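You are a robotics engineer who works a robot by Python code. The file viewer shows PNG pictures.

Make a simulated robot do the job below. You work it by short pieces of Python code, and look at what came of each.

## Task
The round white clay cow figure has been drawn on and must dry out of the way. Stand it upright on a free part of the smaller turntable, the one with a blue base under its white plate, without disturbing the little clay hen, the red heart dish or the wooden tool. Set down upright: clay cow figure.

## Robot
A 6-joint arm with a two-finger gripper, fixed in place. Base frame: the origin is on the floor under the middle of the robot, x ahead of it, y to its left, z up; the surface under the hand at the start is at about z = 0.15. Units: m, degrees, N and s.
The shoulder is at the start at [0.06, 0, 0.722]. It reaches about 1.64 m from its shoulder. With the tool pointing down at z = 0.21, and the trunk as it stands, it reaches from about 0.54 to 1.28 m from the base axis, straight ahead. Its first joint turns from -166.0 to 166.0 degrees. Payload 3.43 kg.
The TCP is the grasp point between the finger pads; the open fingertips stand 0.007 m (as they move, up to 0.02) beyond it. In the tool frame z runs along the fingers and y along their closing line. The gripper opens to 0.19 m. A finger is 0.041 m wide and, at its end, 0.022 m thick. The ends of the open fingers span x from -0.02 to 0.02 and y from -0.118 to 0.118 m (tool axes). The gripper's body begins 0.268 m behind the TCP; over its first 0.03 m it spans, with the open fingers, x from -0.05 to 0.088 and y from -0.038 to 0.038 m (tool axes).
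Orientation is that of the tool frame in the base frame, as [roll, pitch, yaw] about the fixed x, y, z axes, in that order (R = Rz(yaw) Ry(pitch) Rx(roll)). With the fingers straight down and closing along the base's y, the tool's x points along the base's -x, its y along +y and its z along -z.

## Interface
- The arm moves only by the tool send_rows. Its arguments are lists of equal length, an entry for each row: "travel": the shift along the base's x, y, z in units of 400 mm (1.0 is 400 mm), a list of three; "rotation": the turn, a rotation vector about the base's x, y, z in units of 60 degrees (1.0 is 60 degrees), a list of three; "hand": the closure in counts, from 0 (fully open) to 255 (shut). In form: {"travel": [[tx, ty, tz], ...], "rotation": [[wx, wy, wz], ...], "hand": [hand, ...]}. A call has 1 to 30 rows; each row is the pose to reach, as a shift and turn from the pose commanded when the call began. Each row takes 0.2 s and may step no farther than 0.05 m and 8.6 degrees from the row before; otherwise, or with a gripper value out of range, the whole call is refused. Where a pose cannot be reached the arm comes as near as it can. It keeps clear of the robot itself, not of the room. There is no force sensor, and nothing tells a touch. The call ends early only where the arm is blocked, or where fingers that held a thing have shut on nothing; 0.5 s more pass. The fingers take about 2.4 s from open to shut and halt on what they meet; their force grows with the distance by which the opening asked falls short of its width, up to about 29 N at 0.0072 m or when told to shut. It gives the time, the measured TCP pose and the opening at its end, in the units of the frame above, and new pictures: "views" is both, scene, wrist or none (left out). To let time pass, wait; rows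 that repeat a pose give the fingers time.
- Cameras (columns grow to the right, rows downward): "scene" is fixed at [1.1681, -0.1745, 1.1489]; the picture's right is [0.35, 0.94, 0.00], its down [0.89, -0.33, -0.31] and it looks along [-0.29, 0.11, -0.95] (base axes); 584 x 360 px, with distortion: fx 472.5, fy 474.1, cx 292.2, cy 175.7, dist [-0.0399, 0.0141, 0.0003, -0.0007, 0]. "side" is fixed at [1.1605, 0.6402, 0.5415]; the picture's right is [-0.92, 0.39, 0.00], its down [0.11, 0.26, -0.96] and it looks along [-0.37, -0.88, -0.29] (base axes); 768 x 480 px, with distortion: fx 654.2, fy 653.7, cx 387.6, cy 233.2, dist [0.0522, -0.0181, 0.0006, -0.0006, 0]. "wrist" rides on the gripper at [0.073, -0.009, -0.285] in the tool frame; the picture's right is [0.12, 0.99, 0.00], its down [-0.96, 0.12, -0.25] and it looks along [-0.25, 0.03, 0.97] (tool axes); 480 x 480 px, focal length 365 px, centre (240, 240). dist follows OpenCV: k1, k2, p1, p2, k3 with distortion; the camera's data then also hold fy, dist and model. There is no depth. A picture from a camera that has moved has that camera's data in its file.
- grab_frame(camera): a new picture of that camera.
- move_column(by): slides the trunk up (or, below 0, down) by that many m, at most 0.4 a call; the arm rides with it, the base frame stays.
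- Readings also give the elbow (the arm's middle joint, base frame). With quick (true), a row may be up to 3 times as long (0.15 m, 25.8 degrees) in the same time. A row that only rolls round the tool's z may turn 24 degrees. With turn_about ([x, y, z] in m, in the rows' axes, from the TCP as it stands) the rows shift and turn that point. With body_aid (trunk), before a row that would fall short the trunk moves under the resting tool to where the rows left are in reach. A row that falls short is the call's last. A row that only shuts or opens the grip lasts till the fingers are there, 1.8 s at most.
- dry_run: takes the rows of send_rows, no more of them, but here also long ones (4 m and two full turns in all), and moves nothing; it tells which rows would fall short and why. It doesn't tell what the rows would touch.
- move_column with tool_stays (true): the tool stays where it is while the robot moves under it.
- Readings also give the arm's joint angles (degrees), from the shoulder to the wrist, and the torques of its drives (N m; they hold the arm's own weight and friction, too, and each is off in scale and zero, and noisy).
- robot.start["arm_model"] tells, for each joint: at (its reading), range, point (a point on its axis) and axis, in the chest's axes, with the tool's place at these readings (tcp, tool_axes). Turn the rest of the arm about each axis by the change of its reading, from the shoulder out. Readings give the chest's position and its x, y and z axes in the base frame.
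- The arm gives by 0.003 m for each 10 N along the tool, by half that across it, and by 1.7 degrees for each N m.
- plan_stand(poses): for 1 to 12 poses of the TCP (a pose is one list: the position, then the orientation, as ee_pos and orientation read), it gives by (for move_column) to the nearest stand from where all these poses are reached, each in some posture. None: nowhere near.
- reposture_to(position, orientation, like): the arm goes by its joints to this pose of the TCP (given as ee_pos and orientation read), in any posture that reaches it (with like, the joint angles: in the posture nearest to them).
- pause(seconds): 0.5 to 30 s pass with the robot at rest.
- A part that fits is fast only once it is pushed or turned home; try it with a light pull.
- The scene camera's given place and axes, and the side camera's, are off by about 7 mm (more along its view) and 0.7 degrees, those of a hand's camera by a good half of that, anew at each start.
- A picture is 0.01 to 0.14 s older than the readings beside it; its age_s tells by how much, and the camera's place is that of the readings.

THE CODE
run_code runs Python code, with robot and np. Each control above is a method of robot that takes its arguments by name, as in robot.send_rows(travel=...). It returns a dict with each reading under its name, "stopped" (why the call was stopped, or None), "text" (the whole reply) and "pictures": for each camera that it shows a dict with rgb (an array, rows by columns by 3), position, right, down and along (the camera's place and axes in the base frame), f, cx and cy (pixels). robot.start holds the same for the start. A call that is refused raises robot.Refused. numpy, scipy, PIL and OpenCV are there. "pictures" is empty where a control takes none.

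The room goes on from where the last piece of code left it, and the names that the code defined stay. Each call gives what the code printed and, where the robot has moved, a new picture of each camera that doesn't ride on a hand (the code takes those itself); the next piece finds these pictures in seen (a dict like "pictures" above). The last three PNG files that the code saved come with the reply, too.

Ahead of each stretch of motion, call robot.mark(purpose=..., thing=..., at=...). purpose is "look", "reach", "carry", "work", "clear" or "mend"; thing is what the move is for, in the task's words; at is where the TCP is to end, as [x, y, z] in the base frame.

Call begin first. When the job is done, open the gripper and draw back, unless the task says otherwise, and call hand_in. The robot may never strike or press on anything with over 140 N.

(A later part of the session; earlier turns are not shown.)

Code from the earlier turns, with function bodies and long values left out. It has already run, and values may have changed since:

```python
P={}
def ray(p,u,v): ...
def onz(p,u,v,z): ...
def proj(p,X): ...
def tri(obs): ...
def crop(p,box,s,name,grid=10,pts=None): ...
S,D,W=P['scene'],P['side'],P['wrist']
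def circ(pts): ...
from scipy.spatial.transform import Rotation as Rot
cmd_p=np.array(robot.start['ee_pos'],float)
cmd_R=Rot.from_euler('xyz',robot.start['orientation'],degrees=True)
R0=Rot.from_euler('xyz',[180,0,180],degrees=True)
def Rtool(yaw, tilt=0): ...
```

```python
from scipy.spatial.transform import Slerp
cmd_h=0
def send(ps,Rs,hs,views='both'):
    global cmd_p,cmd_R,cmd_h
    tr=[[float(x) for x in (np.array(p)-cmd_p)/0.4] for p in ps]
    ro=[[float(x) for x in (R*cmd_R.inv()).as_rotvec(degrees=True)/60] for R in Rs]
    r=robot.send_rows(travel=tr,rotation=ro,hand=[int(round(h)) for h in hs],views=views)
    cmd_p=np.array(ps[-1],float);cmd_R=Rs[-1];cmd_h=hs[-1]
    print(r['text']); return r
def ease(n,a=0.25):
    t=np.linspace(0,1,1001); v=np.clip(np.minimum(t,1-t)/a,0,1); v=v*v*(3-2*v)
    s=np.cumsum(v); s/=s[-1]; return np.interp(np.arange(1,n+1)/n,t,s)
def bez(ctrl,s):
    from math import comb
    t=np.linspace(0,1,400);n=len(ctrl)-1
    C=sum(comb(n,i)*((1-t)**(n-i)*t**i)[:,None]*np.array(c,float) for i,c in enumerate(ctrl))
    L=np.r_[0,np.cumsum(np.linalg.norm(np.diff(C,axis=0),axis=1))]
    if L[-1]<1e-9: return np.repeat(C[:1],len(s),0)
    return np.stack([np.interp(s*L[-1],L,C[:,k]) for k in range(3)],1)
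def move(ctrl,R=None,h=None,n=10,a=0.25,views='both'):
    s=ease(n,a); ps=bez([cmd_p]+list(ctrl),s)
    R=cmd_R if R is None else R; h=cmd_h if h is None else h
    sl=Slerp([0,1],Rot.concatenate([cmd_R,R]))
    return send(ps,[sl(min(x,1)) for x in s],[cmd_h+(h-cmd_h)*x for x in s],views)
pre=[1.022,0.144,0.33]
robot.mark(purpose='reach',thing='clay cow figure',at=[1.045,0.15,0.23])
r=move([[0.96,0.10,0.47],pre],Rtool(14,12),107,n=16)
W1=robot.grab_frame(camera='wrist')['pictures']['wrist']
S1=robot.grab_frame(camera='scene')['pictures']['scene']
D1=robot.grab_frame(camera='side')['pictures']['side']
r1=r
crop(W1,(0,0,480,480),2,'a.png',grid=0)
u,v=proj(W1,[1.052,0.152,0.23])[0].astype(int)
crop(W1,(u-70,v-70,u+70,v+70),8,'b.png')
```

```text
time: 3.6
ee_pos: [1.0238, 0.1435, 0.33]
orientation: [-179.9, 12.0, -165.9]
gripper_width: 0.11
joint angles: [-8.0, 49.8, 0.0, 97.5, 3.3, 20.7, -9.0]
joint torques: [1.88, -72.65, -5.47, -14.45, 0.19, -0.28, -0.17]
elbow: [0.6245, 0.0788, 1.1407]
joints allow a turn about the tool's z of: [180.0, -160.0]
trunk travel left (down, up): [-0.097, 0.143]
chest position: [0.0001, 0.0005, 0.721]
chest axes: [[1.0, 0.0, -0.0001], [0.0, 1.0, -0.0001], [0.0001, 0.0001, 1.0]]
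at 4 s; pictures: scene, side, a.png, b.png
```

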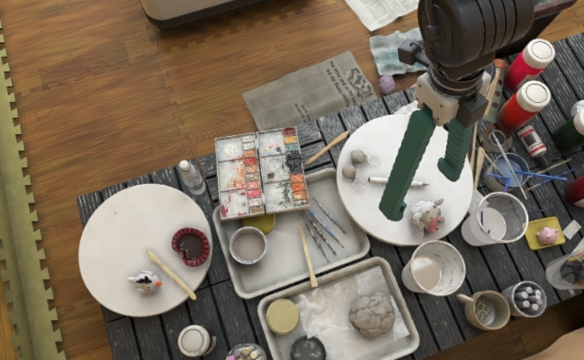

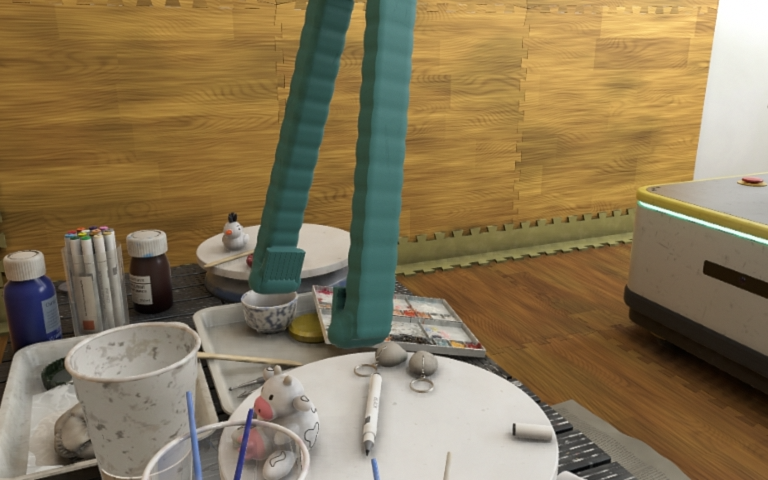

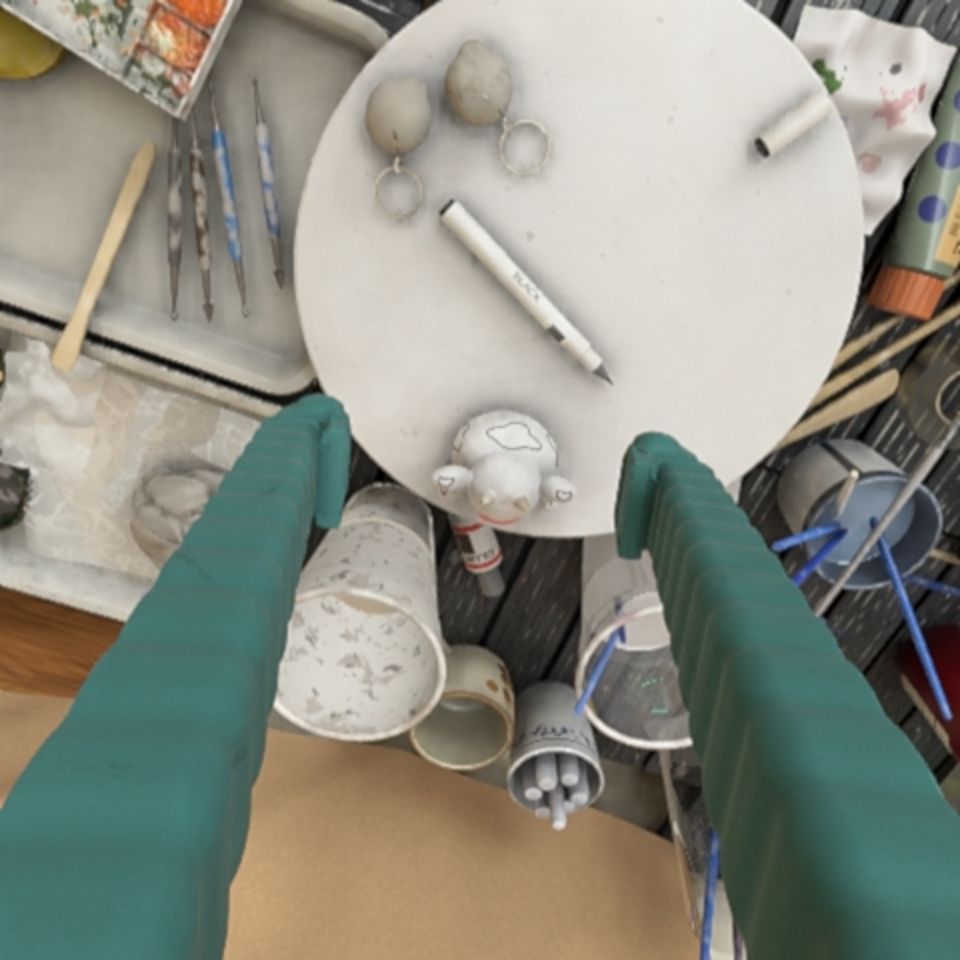

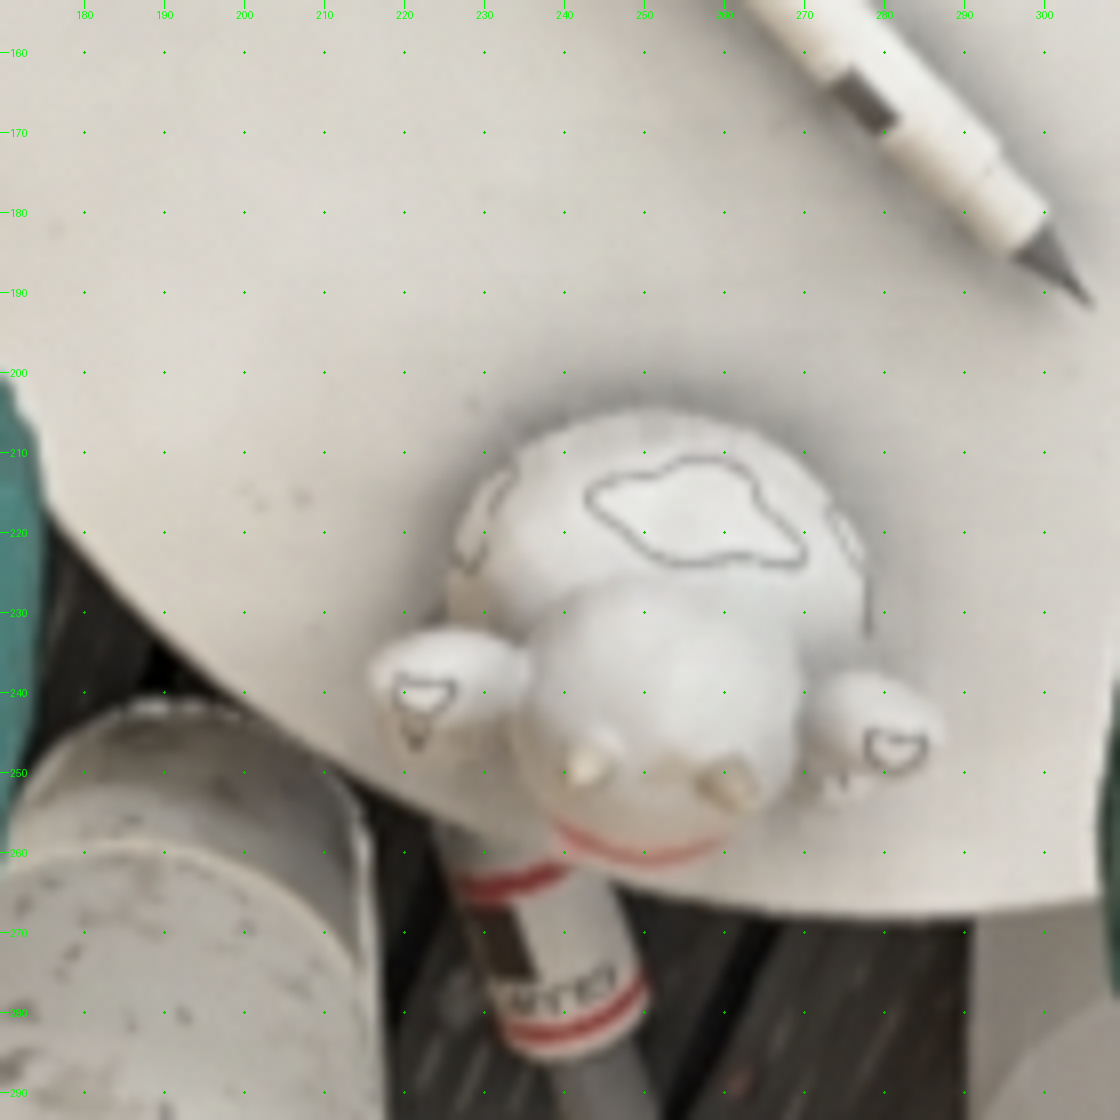

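```python
crop(D1,(235,220,405,360),7,'a.png')
crop(S1,(365,140,475,240),10,'b.png')
crop(W1,(130,180,350,300),6,'c.png')
print({k:v for k,v in W1.items() if k!='rgb'})
g=robot.grab_frame(camera='wrist');print(g['text'])
```

```text
{'position': array([0.8982, 0.1034, 0.5937]), 'right': array([-0.3528,  0.9354, -0.0264]), 'down': array([0.8345, 0.3272, 0.4434]), 'along': array([ 0.4233,  0.1343, -0.8959]), 'f': 365.0, 'cx': 240.0, 'cy': 240.0, 'age_s': 0.049}
taken
at 4 s; pictures: a.png, b.png, c.png
```

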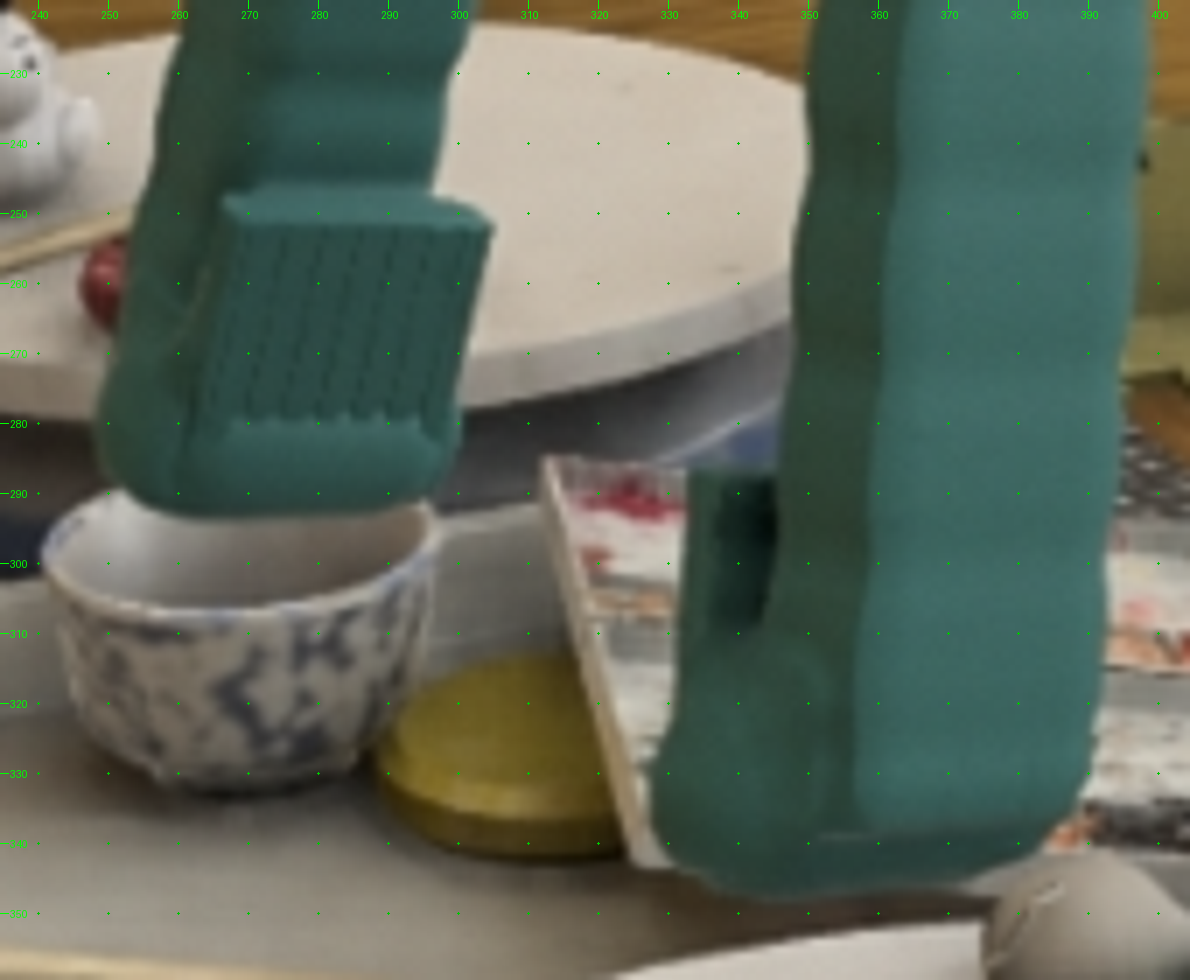

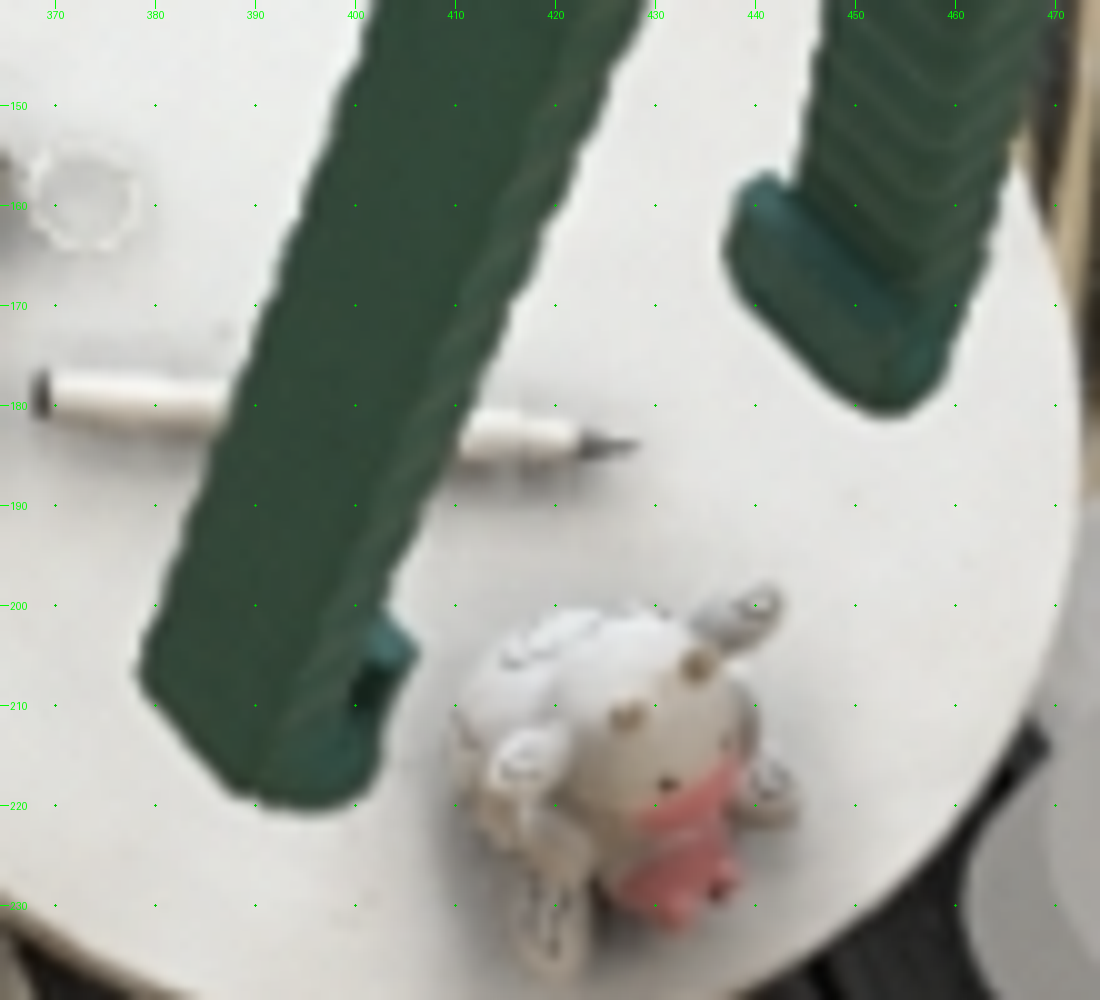

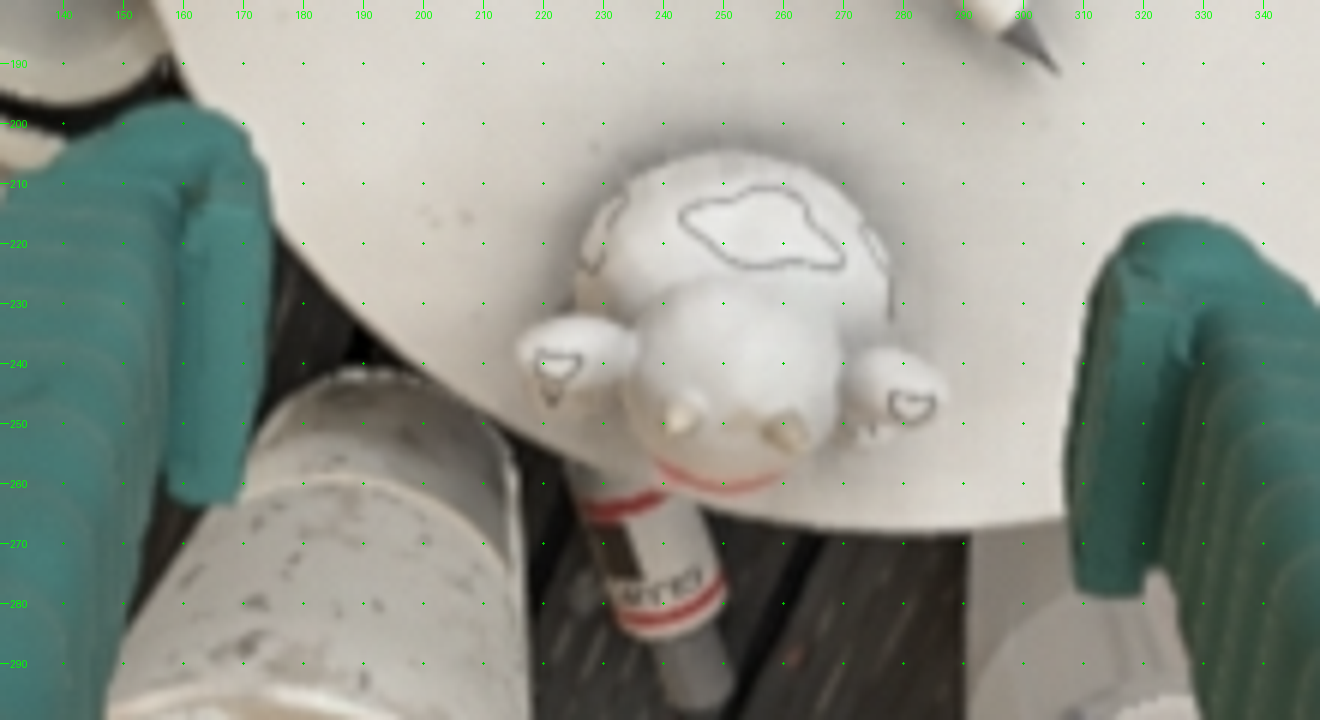

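```python
crop(W1,(170,10,440,200),5,'a.png')
crop(W,(90,170,290,360),6,'b.png')
crop(W,(90,180,400,300),5,'c.png')
```

```text
at 4 s; pictures: a.png, b.png, c.png
```

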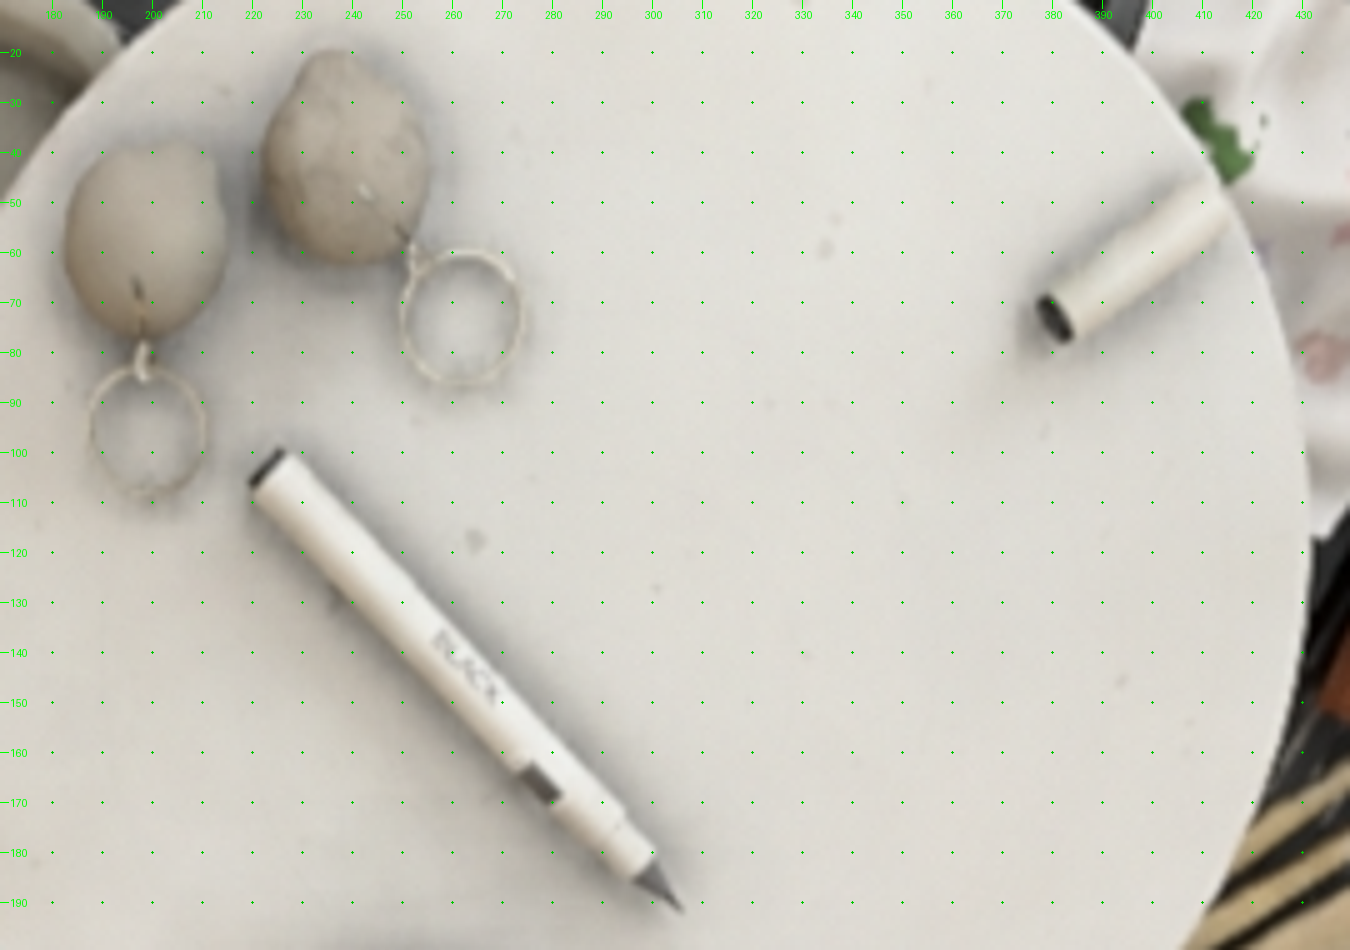

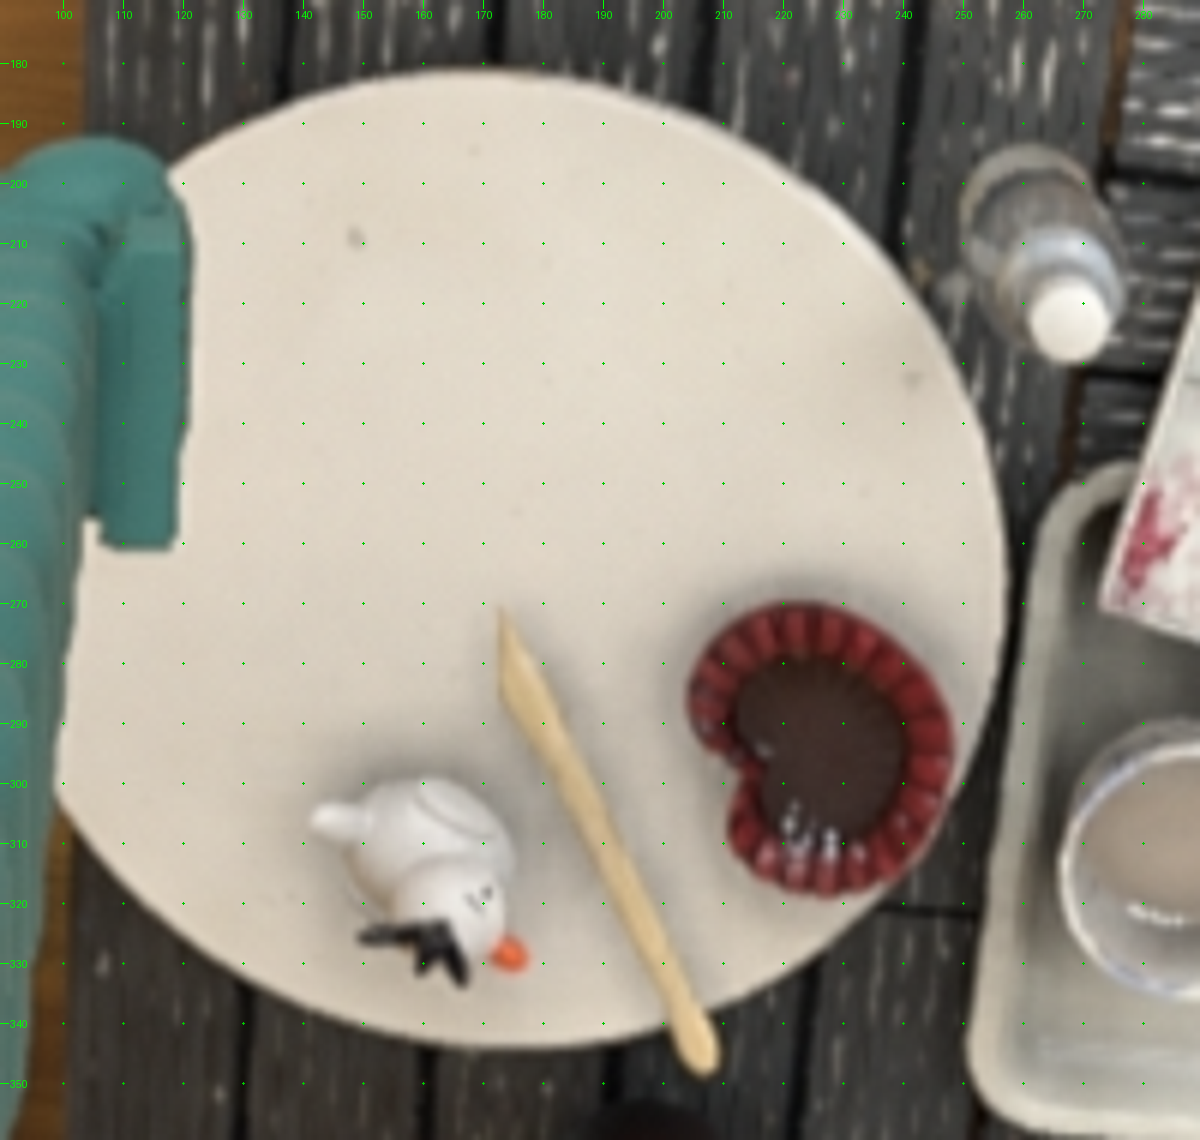

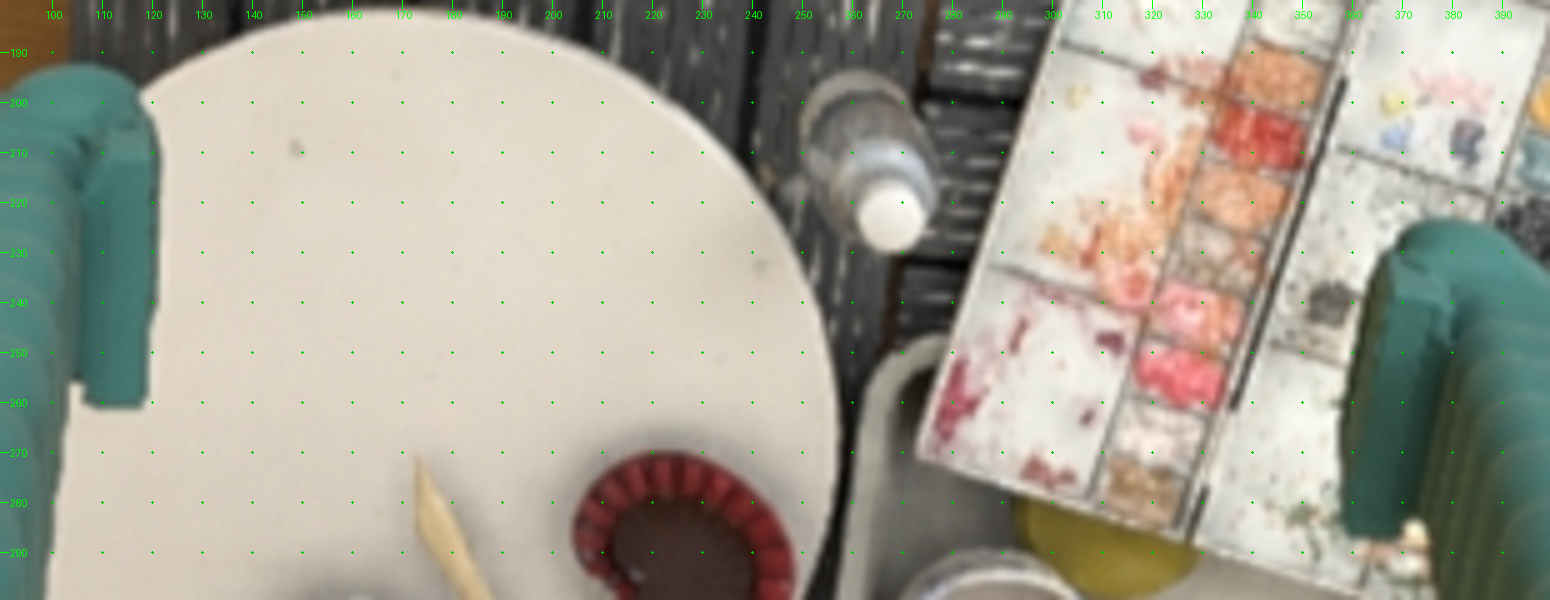

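```python
from scipy.optimize import least_squares
T={0:(np.array(robot.start['ee_pos']),Rot.from_euler('xyz',robot.start['orientation'],degrees=True)),
   1:(np.array(r1['ee_pos']),Rot.from_euler('xyz',r1['orientation'],degrees=True))}
for k,w in ((0,W),(1,W1)):
    print(T[k][1].inv().apply(w['position']-T[k][0]),T[k][1].inv().apply(w['along']))
def adj(p,d):
    M=np.stack([p['right'],p['down'],p['along']],1); U,_,Vt=np.linalg.svd(M); M=U@Vt
    q=dict(p); M2=M@Rot.from_rotvec(d[3:]).as_matrix()
    q['position']=p['position']+M@d[:3]; q['right'],q['down'],q['along']=M2.T; return q
base={'S':S,'D':D,'W0':W,'W1':W1}
obs={
'hornL':{'S':(434.2,206),'D':(287.3,376.5),'W1':(261,252.3)},
'hornR':{'S':(427,211.2),'D':(277,366),'W1':(242.3,250)},
'earLs':{'S':(440,200),'D':(304,398),'W1':(281.3,247.3)},
'earRs':{'S':(416.5,216),'D':(269.5,368.5),'W1':(222.3,240.3)},
'pentip':{'S':(428.5,184),'D':(367,455),'W1':(306,192)},
'ring1':{'S':(373,159.7),'D':(421.5,385),'W1':(262.2,73)},
'ring2':{'S':(358,184),'D':(365.5,369.7),'W1':(199.3,95.8)},
'spotB':{'S':(387,172.5),'D':(394,403.3),'W1':(264.5,117.5)},
'spotB2':{'D':(483,409.7),'W1':(334.5,59.3)},
'spotB3':{'D':(415.5,423.5),'W1':(301,127)},
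'cap':{'S':(409.8,128.5),'D':(513,429.5),'W1':(380,73.5)},
'beak':{'S':(158.2,282.8),'D':(228.3,231.5),'W0':(174.3,328.5)},
'tooltip':{'S':(146.3,248),'D':(278.3,243.7),'W0':(173,270.5)},
'toolend':{'S':(195,299),'D':(203.5,265.7),'W0':(207.5,348.5)},
'spotS':{'S':(114.5,212.4),'D':(324,232),'W0':(148.7,209)},
'spotS2':{'S':(184,199),'D':(338.7,257.8),'W0':(241.7,232.5)},
'spray':{'S':(183.5,164),'D':(367.5,202),'W0':(267.7,223.7)},
'brush1':{'S':(485.5,173.3),'D':(373,458),'W1':(386,273)},
'palblob':{'S':(270.3,175.2),'D':(385.5,323.7),'W0':(355.5,240.5)},
'palcorner':{'S':(220.7,218.5),'D':(312.5,285),'W0':(273,270.7)},
'head':{'S':(429,211),'D':(282,396),'W1':(251.7,242.7)},
}
# (pose, sx(tool), sy, cam, u, v)
pad=[(1,-1,-1,'D',268.5,251.5),(1,-1,-1,'S',406.3,204.5),(1,-1,-1,'W1',169,263),(1,1,-1,'D',305,252),(1,1,-1,'W1',171.5,214),
(1,-1,1,'D',333,286.5),(1,-1,1,'W1',309,279),(1,1,1,'S',439.5,158.5),(1,1,1,'W1',315,230),
(0,-1,-1,'S',75.5,143),(0,-1,-1,'D',339.5,60.3),(0,-1,-1,'W0',118.5,261),(0,1,-1,'S',70.5,122),(0,1,-1,'D',360,60),(0,1,-1,'W0',119,211.5),
(0,-1,1,'W0',359,287),(0,-1,1,'D',381,65),(0,1,1,'W0',367,237)]
def fit():
    global names
    names=list(obs)
    X0=[tri([(base[c],*uv) for c,uv in obs[n].items()])[0] for n in names]
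    nT=len(T)
    def cams(x): return {c:adj(p,x[0:6] if c=='S' else x[6:12] if c=='D' else x[12:18]) for c,p in base.items()}
    def res(x):
        C=cams(x);o=[]
        sg=np.array([.005,.005,.008,.009,.009,.009])
        o+=list(x[:6]/sg)+list(x[6:12]/sg)+list(x[12:18]/(sg*.55))
        X=x[19+2*nT:].reshape(-1,3)
        for n,Xi in zip(names,X):
            for c,uv in obs[n].items(): o+=list((proj(C[c],Xi)[0]-uv)/0.6)
        for k,sx,sy,c,u,v in pad:
            Xi=T[k][0]+T[k][1].apply([sx*x[18],sy*x[19+2*k],x[20+2*k]])
            o+=list((proj(C[c],Xi)[0]-(u,v))/1.0)
        return np.array(o)
    x0=np.r_[np.zeros(18),.018,[.05,-.02]*nT,np.ravel(X0)]
    s=least_squares(res,x0,loss='soft_l1',x_scale=0.01)
    x=s.x; cov=np.linalg.inv(s.jac.T@s.jac); sd=np.sqrt(np.diag(cov))
    print(x[:18].reshape(3,6).round(4),x[18:19+2*nT].round(4),'rms',np.sqrt((s.fun**2).mean()))
    X=dict(zip(names,x[19+2*nT:].reshape(-1,3)))
    for n,e in zip(names,sd[19+2*nT:].reshape(-1,3)): print(n,X[n].round(4),e.round(4))
    return cams(x),X,x
C,X,xs=fit()
```

```text
[ 0.0723 -0.0075 -0.2868] [-0.2462  0.0309  0.9687]
[ 0.07388313 -0.00879174 -0.28528065] [-0.24730985  0.02882186  0.96843344]
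[[ 0.0035  0.     -0.0115  0.0031  0.0077 -0.0083]
 [-0.0053  0.0022 -0.      0.0029  0.0038  0.0016]
 [-0.0001  0.0019 -0.0002 -0.0021 -0.0067  0.0057]] [ 0.0185  0.0867 -0.0388  0.0527 -0.0281] rms 0.571356963148352
hornL [1.0553 0.1726 0.2803] [0.0011 0.0008 0.0038]
hornR [1.0591 0.1545 0.2815] [0.0011 0.0008 0.0038]
earLs [1.0475 0.192  0.2698] [0.0011 0.0008 0.0038]
earRs [1.0613 0.1343 0.2701] [0.0011 0.0007 0.0038]
pentip [1.0005 0.2058 0.2144] [0.0011 0.0009 0.0041]
ring1 [0.9083 0.1175 0.2114] [0.001  0.0008 0.0042]
ring2 [0.9483 0.067  0.2117] [0.001  0.0009 0.0042]
spotB [0.9454 0.1349 0.2095] [0.001  0.0008 0.0042]
spotB2 [0.8737 0.1769 0.2093] [0.0011 0.0009 0.0042]
spotB3 [0.9411 0.173  0.2092] [0.001  0.0009 0.0042]
cap [0.8703 0.2212 0.2143] [0.0011 0.001  0.0042]
beak [ 1.0092 -0.3723  0.2497] [0.0013 0.0015 0.0043]
tooltip [ 0.9283 -0.3852  0.2158] [0.0013 0.0017 0.0046]
toolend [ 1.0573 -0.32    0.2165] [0.0015 0.0016 0.0043]
spotS [ 0.8353 -0.4285  0.2139] [0.0013 0.0019 0.0048]
spotS2 [ 0.8563 -0.2857  0.2126] [0.0013 0.0014 0.0045]
spray [ 0.8192 -0.2566  0.3053] [0.0009 0.001  0.0043]
brush1 [1.0314 0.2975 0.2799] [0.0011 0.0011 0.0038]
palblob [ 0.8565 -0.098   0.1785] [0.0012 0.0013 0.0044]
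palcorner [ 0.9172 -0.2275  0.1969] [0.0013 0.0013 0.0044]
head [1.0586 0.1647 0.2594] [0.0011 0.0008 0.0038]
at 4 s; pictures: none, as the robot has not moved
```

```python
for sy in (-1,1):
    print(proj(C['D'],T[0][0]+T[0][1].apply([[x,sy*0.1065,0.007] for x in (-.015,0,.015)])))
def cyl(k,yc,zc,r=0.011):
    return np.array([T[k][0]+T[k][1].apply([x,sy*yc+r*np.cos(a),zc+r*np.sin(a)]) for sy in(-1,1) for x in (-.0205,.0205) for a in np.linspace(0,2*np.pi,20)])
def wi(c,p): q=dict(C[c]); q['rgb']=p['rgb']; return q
crop(wi('D',D),(310,0,440,110),8,'a.png',pts=cyl(0,.1065,-.004))
crop(wi('D',D1),(235,220,405,360),7,'b.png',pts=cyl(1,.066,.006))
crop(C['W1'],(130,180,350,300),6,'c.png',pts=cyl(1,.066,.006))
```

```text
[[337.72717962  89.14527451]
 [346.40879021  88.89765528]
 [354.99787392  88.65030274]]
[[388.9175587   99.69715698]
 [399.10127846  99.31369759]
 [409.15751664  98.93201788]]
at 4 s; pictures: a.png, b.png, c.png
```

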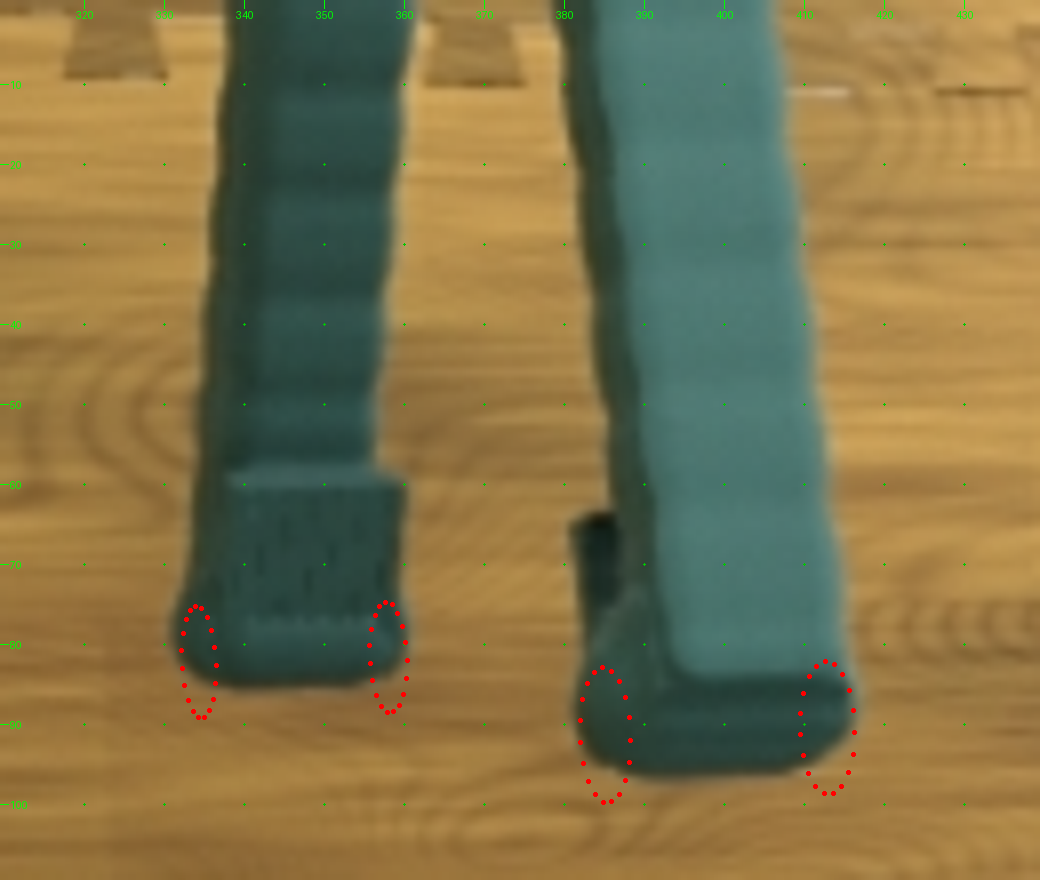

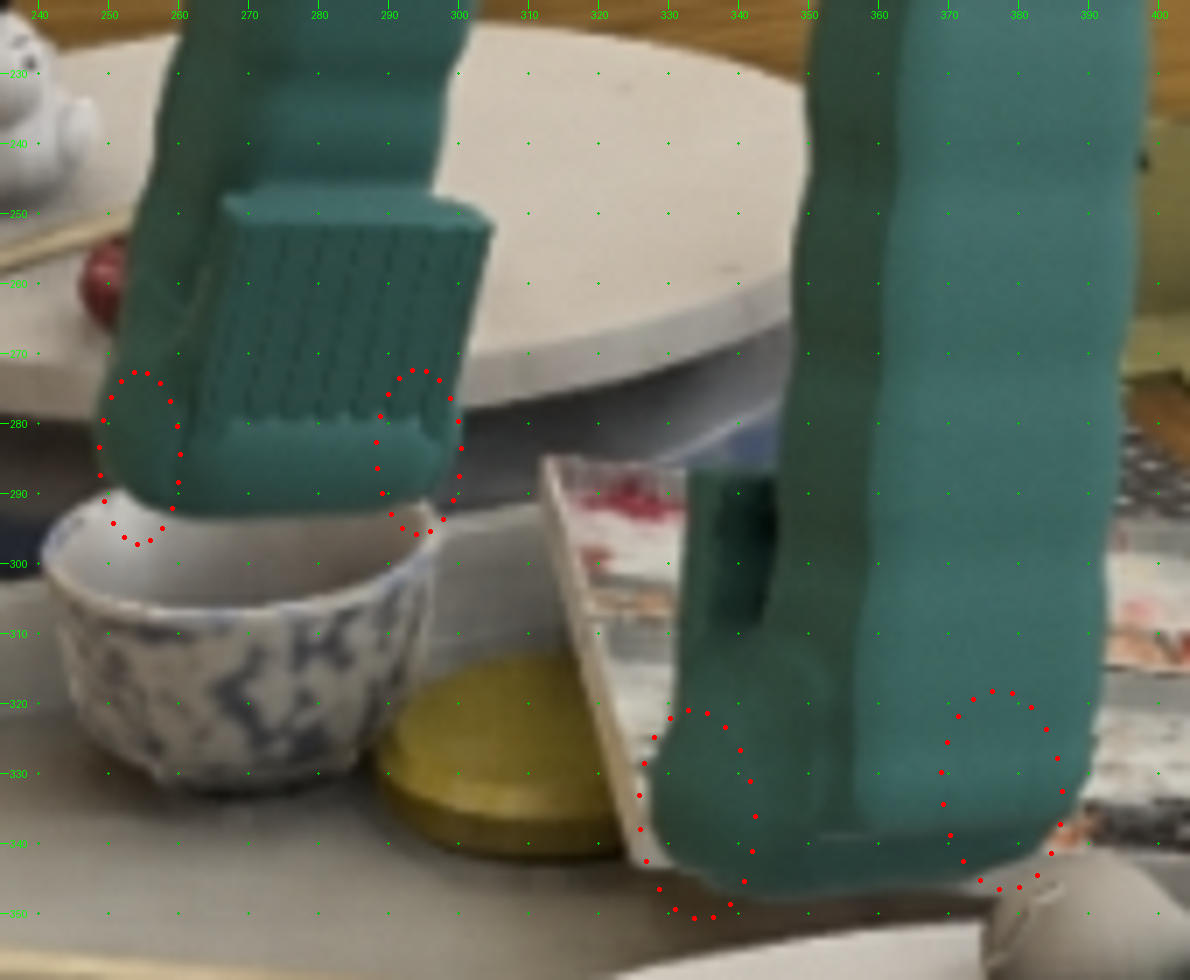

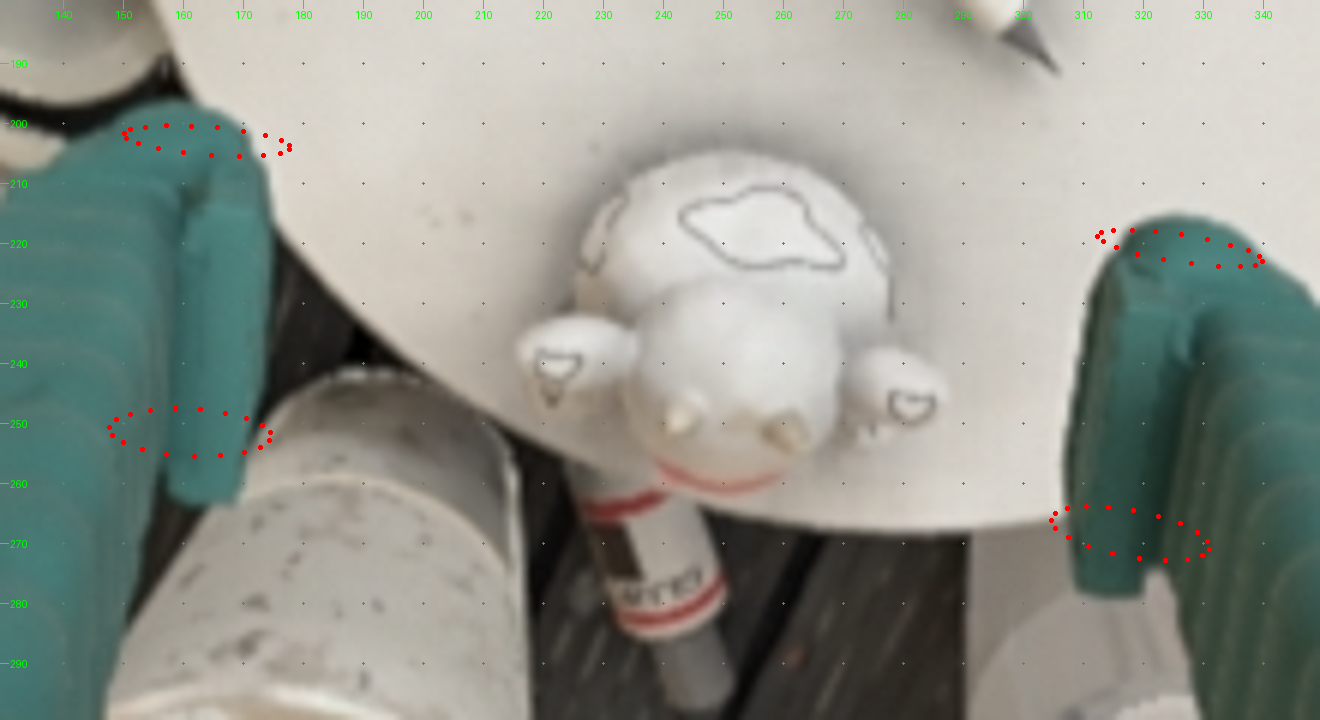

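```python
import inspect
def fit():
    names=list(obs)
    X0=[tri([(base[c],*uv) for c,uv in obs[n].items()])[0] for n in names]
    nT=len(T)
    def cams(x): return {c:adj(p,x[0:6] if c=='S' else x[6:12] if c=='D' else x[12:18]) for c,p in base.items()}
    def res(x):
        C=cams(x);o=[]
        sg=np.array([.005,.005,.008,.009,.009,.009])
        o+=list(x[:6]/sg)+list(x[6:12]/sg)+list(x[12:18]/(sg*.55))
        X=x[19+2*nT:].reshape(-1,3)
        for n,Xi in zip(names,X):
            for c,uv in obs[n].items(): o+=list((proj(C[c],Xi)[0]-uv)/0.6)
        for k,sx,sy,c,u,v in pad:
            Xi=T[k][0]+T[k][1].apply([sx*x[18],sy*x[19+2*k],x[20+2*k]])
            o+=list((proj(C[c],Xi)[0]-(u,v))/1.0)
        for sy,v in((-1,85.3),(1,96.5)): o.append((proj(C['D'],T[0][0]+T[0][1].apply([0,sy*.1065,.007]))[0,1]-v)/0.7)
        return np.array(o)
    x0=np.r_[np.zeros(18),.018,[.05,-.02]*nT,np.ravel(X0)]
    s=least_squares(res,x0,loss='soft_l1',x_scale=0.01)
    x=s.x; cov=np.linalg.inv(s.jac.T@s.jac); sd=np.sqrt(np.diag(cov))
    print(x[:18].reshape(3,6).round(4),x[18:19+2*nT].round(4),'rms',np.sqrt((s.fun**2).mean()))
    X=dict(zip(names,x[19+2*nT:].reshape(-1,3)))
    for n,e in zip(names,sd[19+2*nT:].reshape(-1,3)): print(n,X[n].round(4),e.round(4))
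    return cams(x),X,x
C,X,xs=fit()
sil={'W1':[(225.3,230),(226.5,221),(230,214),(240,206.5),(251,204.3),(262,206.3),(270,212.5),(277,222),(278.3,230)],
'D':[(310,403),(315.5,412),(318.7,425),(317,437),(312,447),(256.5,420)],
'S':[(410,211),(411,207),(415,203),(421,200.6),(410.3,217),(413,223),(440,213)]}
def rs(x):
    o=[]
    for c,l in sil.items():
        for u,v in l:
            p,d=ray(C[c],u,v); sc=np.array([x[3],x[3],x[4]]); p=(p-x[:3])/sc; d=d/sc; d/=np.linalg.norm(d)
            o.append((np.linalg.norm(np.cross(p,d))-1)*x[3]*(.5 if c=='S' else 1))
    return np.array(o)
s=least_squares(rs,[1.05,.163,.228,.028,.026]);print(s.x.round(4),s.fun.round(4)); body=s.x[:3]
eL=onz(C['W1'],287.5,245,0.26);eR=onz(C['W1'],215.5,238.5,0.26);print(eL,eR,(eL+eR)/2,np.linalg.norm(eL-eR),np.degrees(np.arctan2(-(eL-eR)[0],(eL-eR)[1])))
Rc=Rot.from_euler('z',13,degrees=True)
for n,p in [('earL',eL),('earR',eR),('head',X['head']),('legL',tri([(C['S'],441.5,217.5),(C['D'],277,458)])[0]),('legLtip',onz(C['S'],444,220.5,.213)),('legR',onz(C['S'],419.5,232,.22)),('legRtip',onz(C['S'],420,238,.213)),('legRout',onz(C['S'],415.5,232,.213)),('armR',onz(C['S'],416,225,.234)),('udder',tri([(C['S'],434,230),(C['D'],238,447)])[0])]:
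    print(n,Rc.inv().apply(p-body).round(4))
```

```text
[[ 0.0037  0.001  -0.0088  0.0025  0.0078 -0.0083]
 [-0.006   0.0041 -0.0003  0.0004  0.0044  0.0021]
 [ 0.0002  0.001   0.0028 -0.0018 -0.0075  0.0064]] [ 0.0186  0.087  -0.0346  0.0527 -0.0247] rms 0.5802517423193558
hornL [1.056  0.1727 0.2768] [0.0008 0.0008 0.0018]
hornR [1.0598 0.1546 0.278 ] [0.0008 0.0008 0.0018]
earLs [1.0483 0.1922 0.2663] [0.0008 0.0007 0.0018]
earRs [1.062  0.1344 0.2665] [0.0008 0.0007 0.0018]
pentip [1.0012 0.206  0.2107] [0.0008 0.0009 0.002 ]
ring1 [0.9087 0.1176 0.2074] [0.0009 0.0009 0.002 ]
ring2 [0.9488 0.067  0.2077] [0.0008 0.001  0.0019]
spotB [0.9459 0.135  0.2055] [0.0008 0.0008 0.002 ]
spotB2 [0.8742 0.1772 0.2054] [0.001  0.0009 0.002 ]
spotB3 [0.9416 0.1732 0.2053] [0.0008 0.0008 0.002 ]
cap [0.8708 0.2216 0.2105] [0.0009 0.0009 0.002 ]
beak [ 1.0097 -0.3728  0.2451] [0.0012 0.0015 0.0018]
tooltip [ 0.9286 -0.3858  0.2109] [0.0013 0.0016 0.0018]
toolend [ 1.0578 -0.3204  0.2119] [0.0013 0.0015 0.0019]
spotS [ 0.8354 -0.4292  0.2087] [0.0013 0.0018 0.0019]
spotS2 [ 0.8565 -0.2859  0.2079] [0.0012 0.0014 0.0017]
spray [ 0.8194 -0.2567  0.3008] [0.0009 0.001  0.0014]
brush1 [1.0321 0.2977 0.2765] [0.0008 0.0011 0.0019]
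palblob [ 0.8568 -0.0979  0.174 ] [0.0011 0.0013 0.0017]
palcorner [ 0.9175 -0.2276  0.1923] [0.0012 0.0014 0.0017]
head [1.0593 0.1648 0.2558] [0.0008 0.0008 0.0018]
[1.0575 0.164  0.2258 0.0281 0.0244] [ 0.0011  0.0011  0.001   0.     -0.0007 -0.0006 -0.0011  0.0005  0.001
  0.0007 -0.0004 -0.0006 -0.0003  0.0004 -0.003  -0.0002  0.0002 -0.0002
 -0.0003 -0.0003  0.0002  0.0022]
[1.04659311 0.19877264 0.26      ] [1.06592062 0.12783084 0.26      ] [1.05625686 0.16330174 0.26      ] 0.07352749110783353 15.239890342934025
earL [-0.0028  0.0363  0.0342]
earR [ 0.0001 -0.0371  0.0342]
head [0.002  0.0004 0.03  ]
legL [ 0.0242  0.0284 -0.0036]
legLtip [ 0.0334  0.0319 -0.0128]
legR [ 0.0247 -0.0278 -0.0058]
legRtip [ 0.035  -0.032  -0.0128]
legRout [ 0.0202 -0.0322 -0.0128]
armR [ 0.0098 -0.0299  0.0082]
udder [ 0.0394 -0.002  -0.0032]
at 4 s; pictures: none, as the robot has not moved
```

```python
G=np.array([1.0472,0.162,0.2295])
robot.mark(purpose='reach',thing='clay cow figure',at=list(G))
r2=move([[1.045,0.162,0.305],[1.0472,0.162,0.28],G],Rtool(14,0),128,n=9,a=0.4)
W2=robot.grab_frame(camera='wrist')['pictures']['wrist']
S2=robot.grab_frame(camera='scene')['pictures']['scene']
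D2=robot.grab_frame(camera='side')['pictures']['side']
crop(W2,(140,160,340,320),6,'a.png')
crop(D2,(190,320,380,480),6,'b.png')
crop(S2,(380,160,480,260),9,'c.png')
```

```text
time: 5.8
ee_pos: [1.0481, 0.1641, 0.2301]
orientation: [-179.9, 0.0, -165.8]
gripper_width: 0.0948
joint angles: [-9.4, 61.6, 0.0, 79.9, -0.1, 38.5, -4.6]
joint torques: [2.46, -80.74, -5.8, -14.91, 0.22, 0.24, -0.2]
elbow: [0.6974, 0.1054, 1.0172]
joints allow a turn about the tool's z of: [170.0, -160.0]
trunk travel left (down, up): [-0.097, 0.143]
chest position: [0.0001, 0.0005, 0.721]
chest axes: [[1.0, 0.0, -0.0001], [0.0, 1.0, -0.0002], [0.0001, 0.0002, 1.0]]
at 6 s; pictures: scene, side, a.png, b.png, c.png
```

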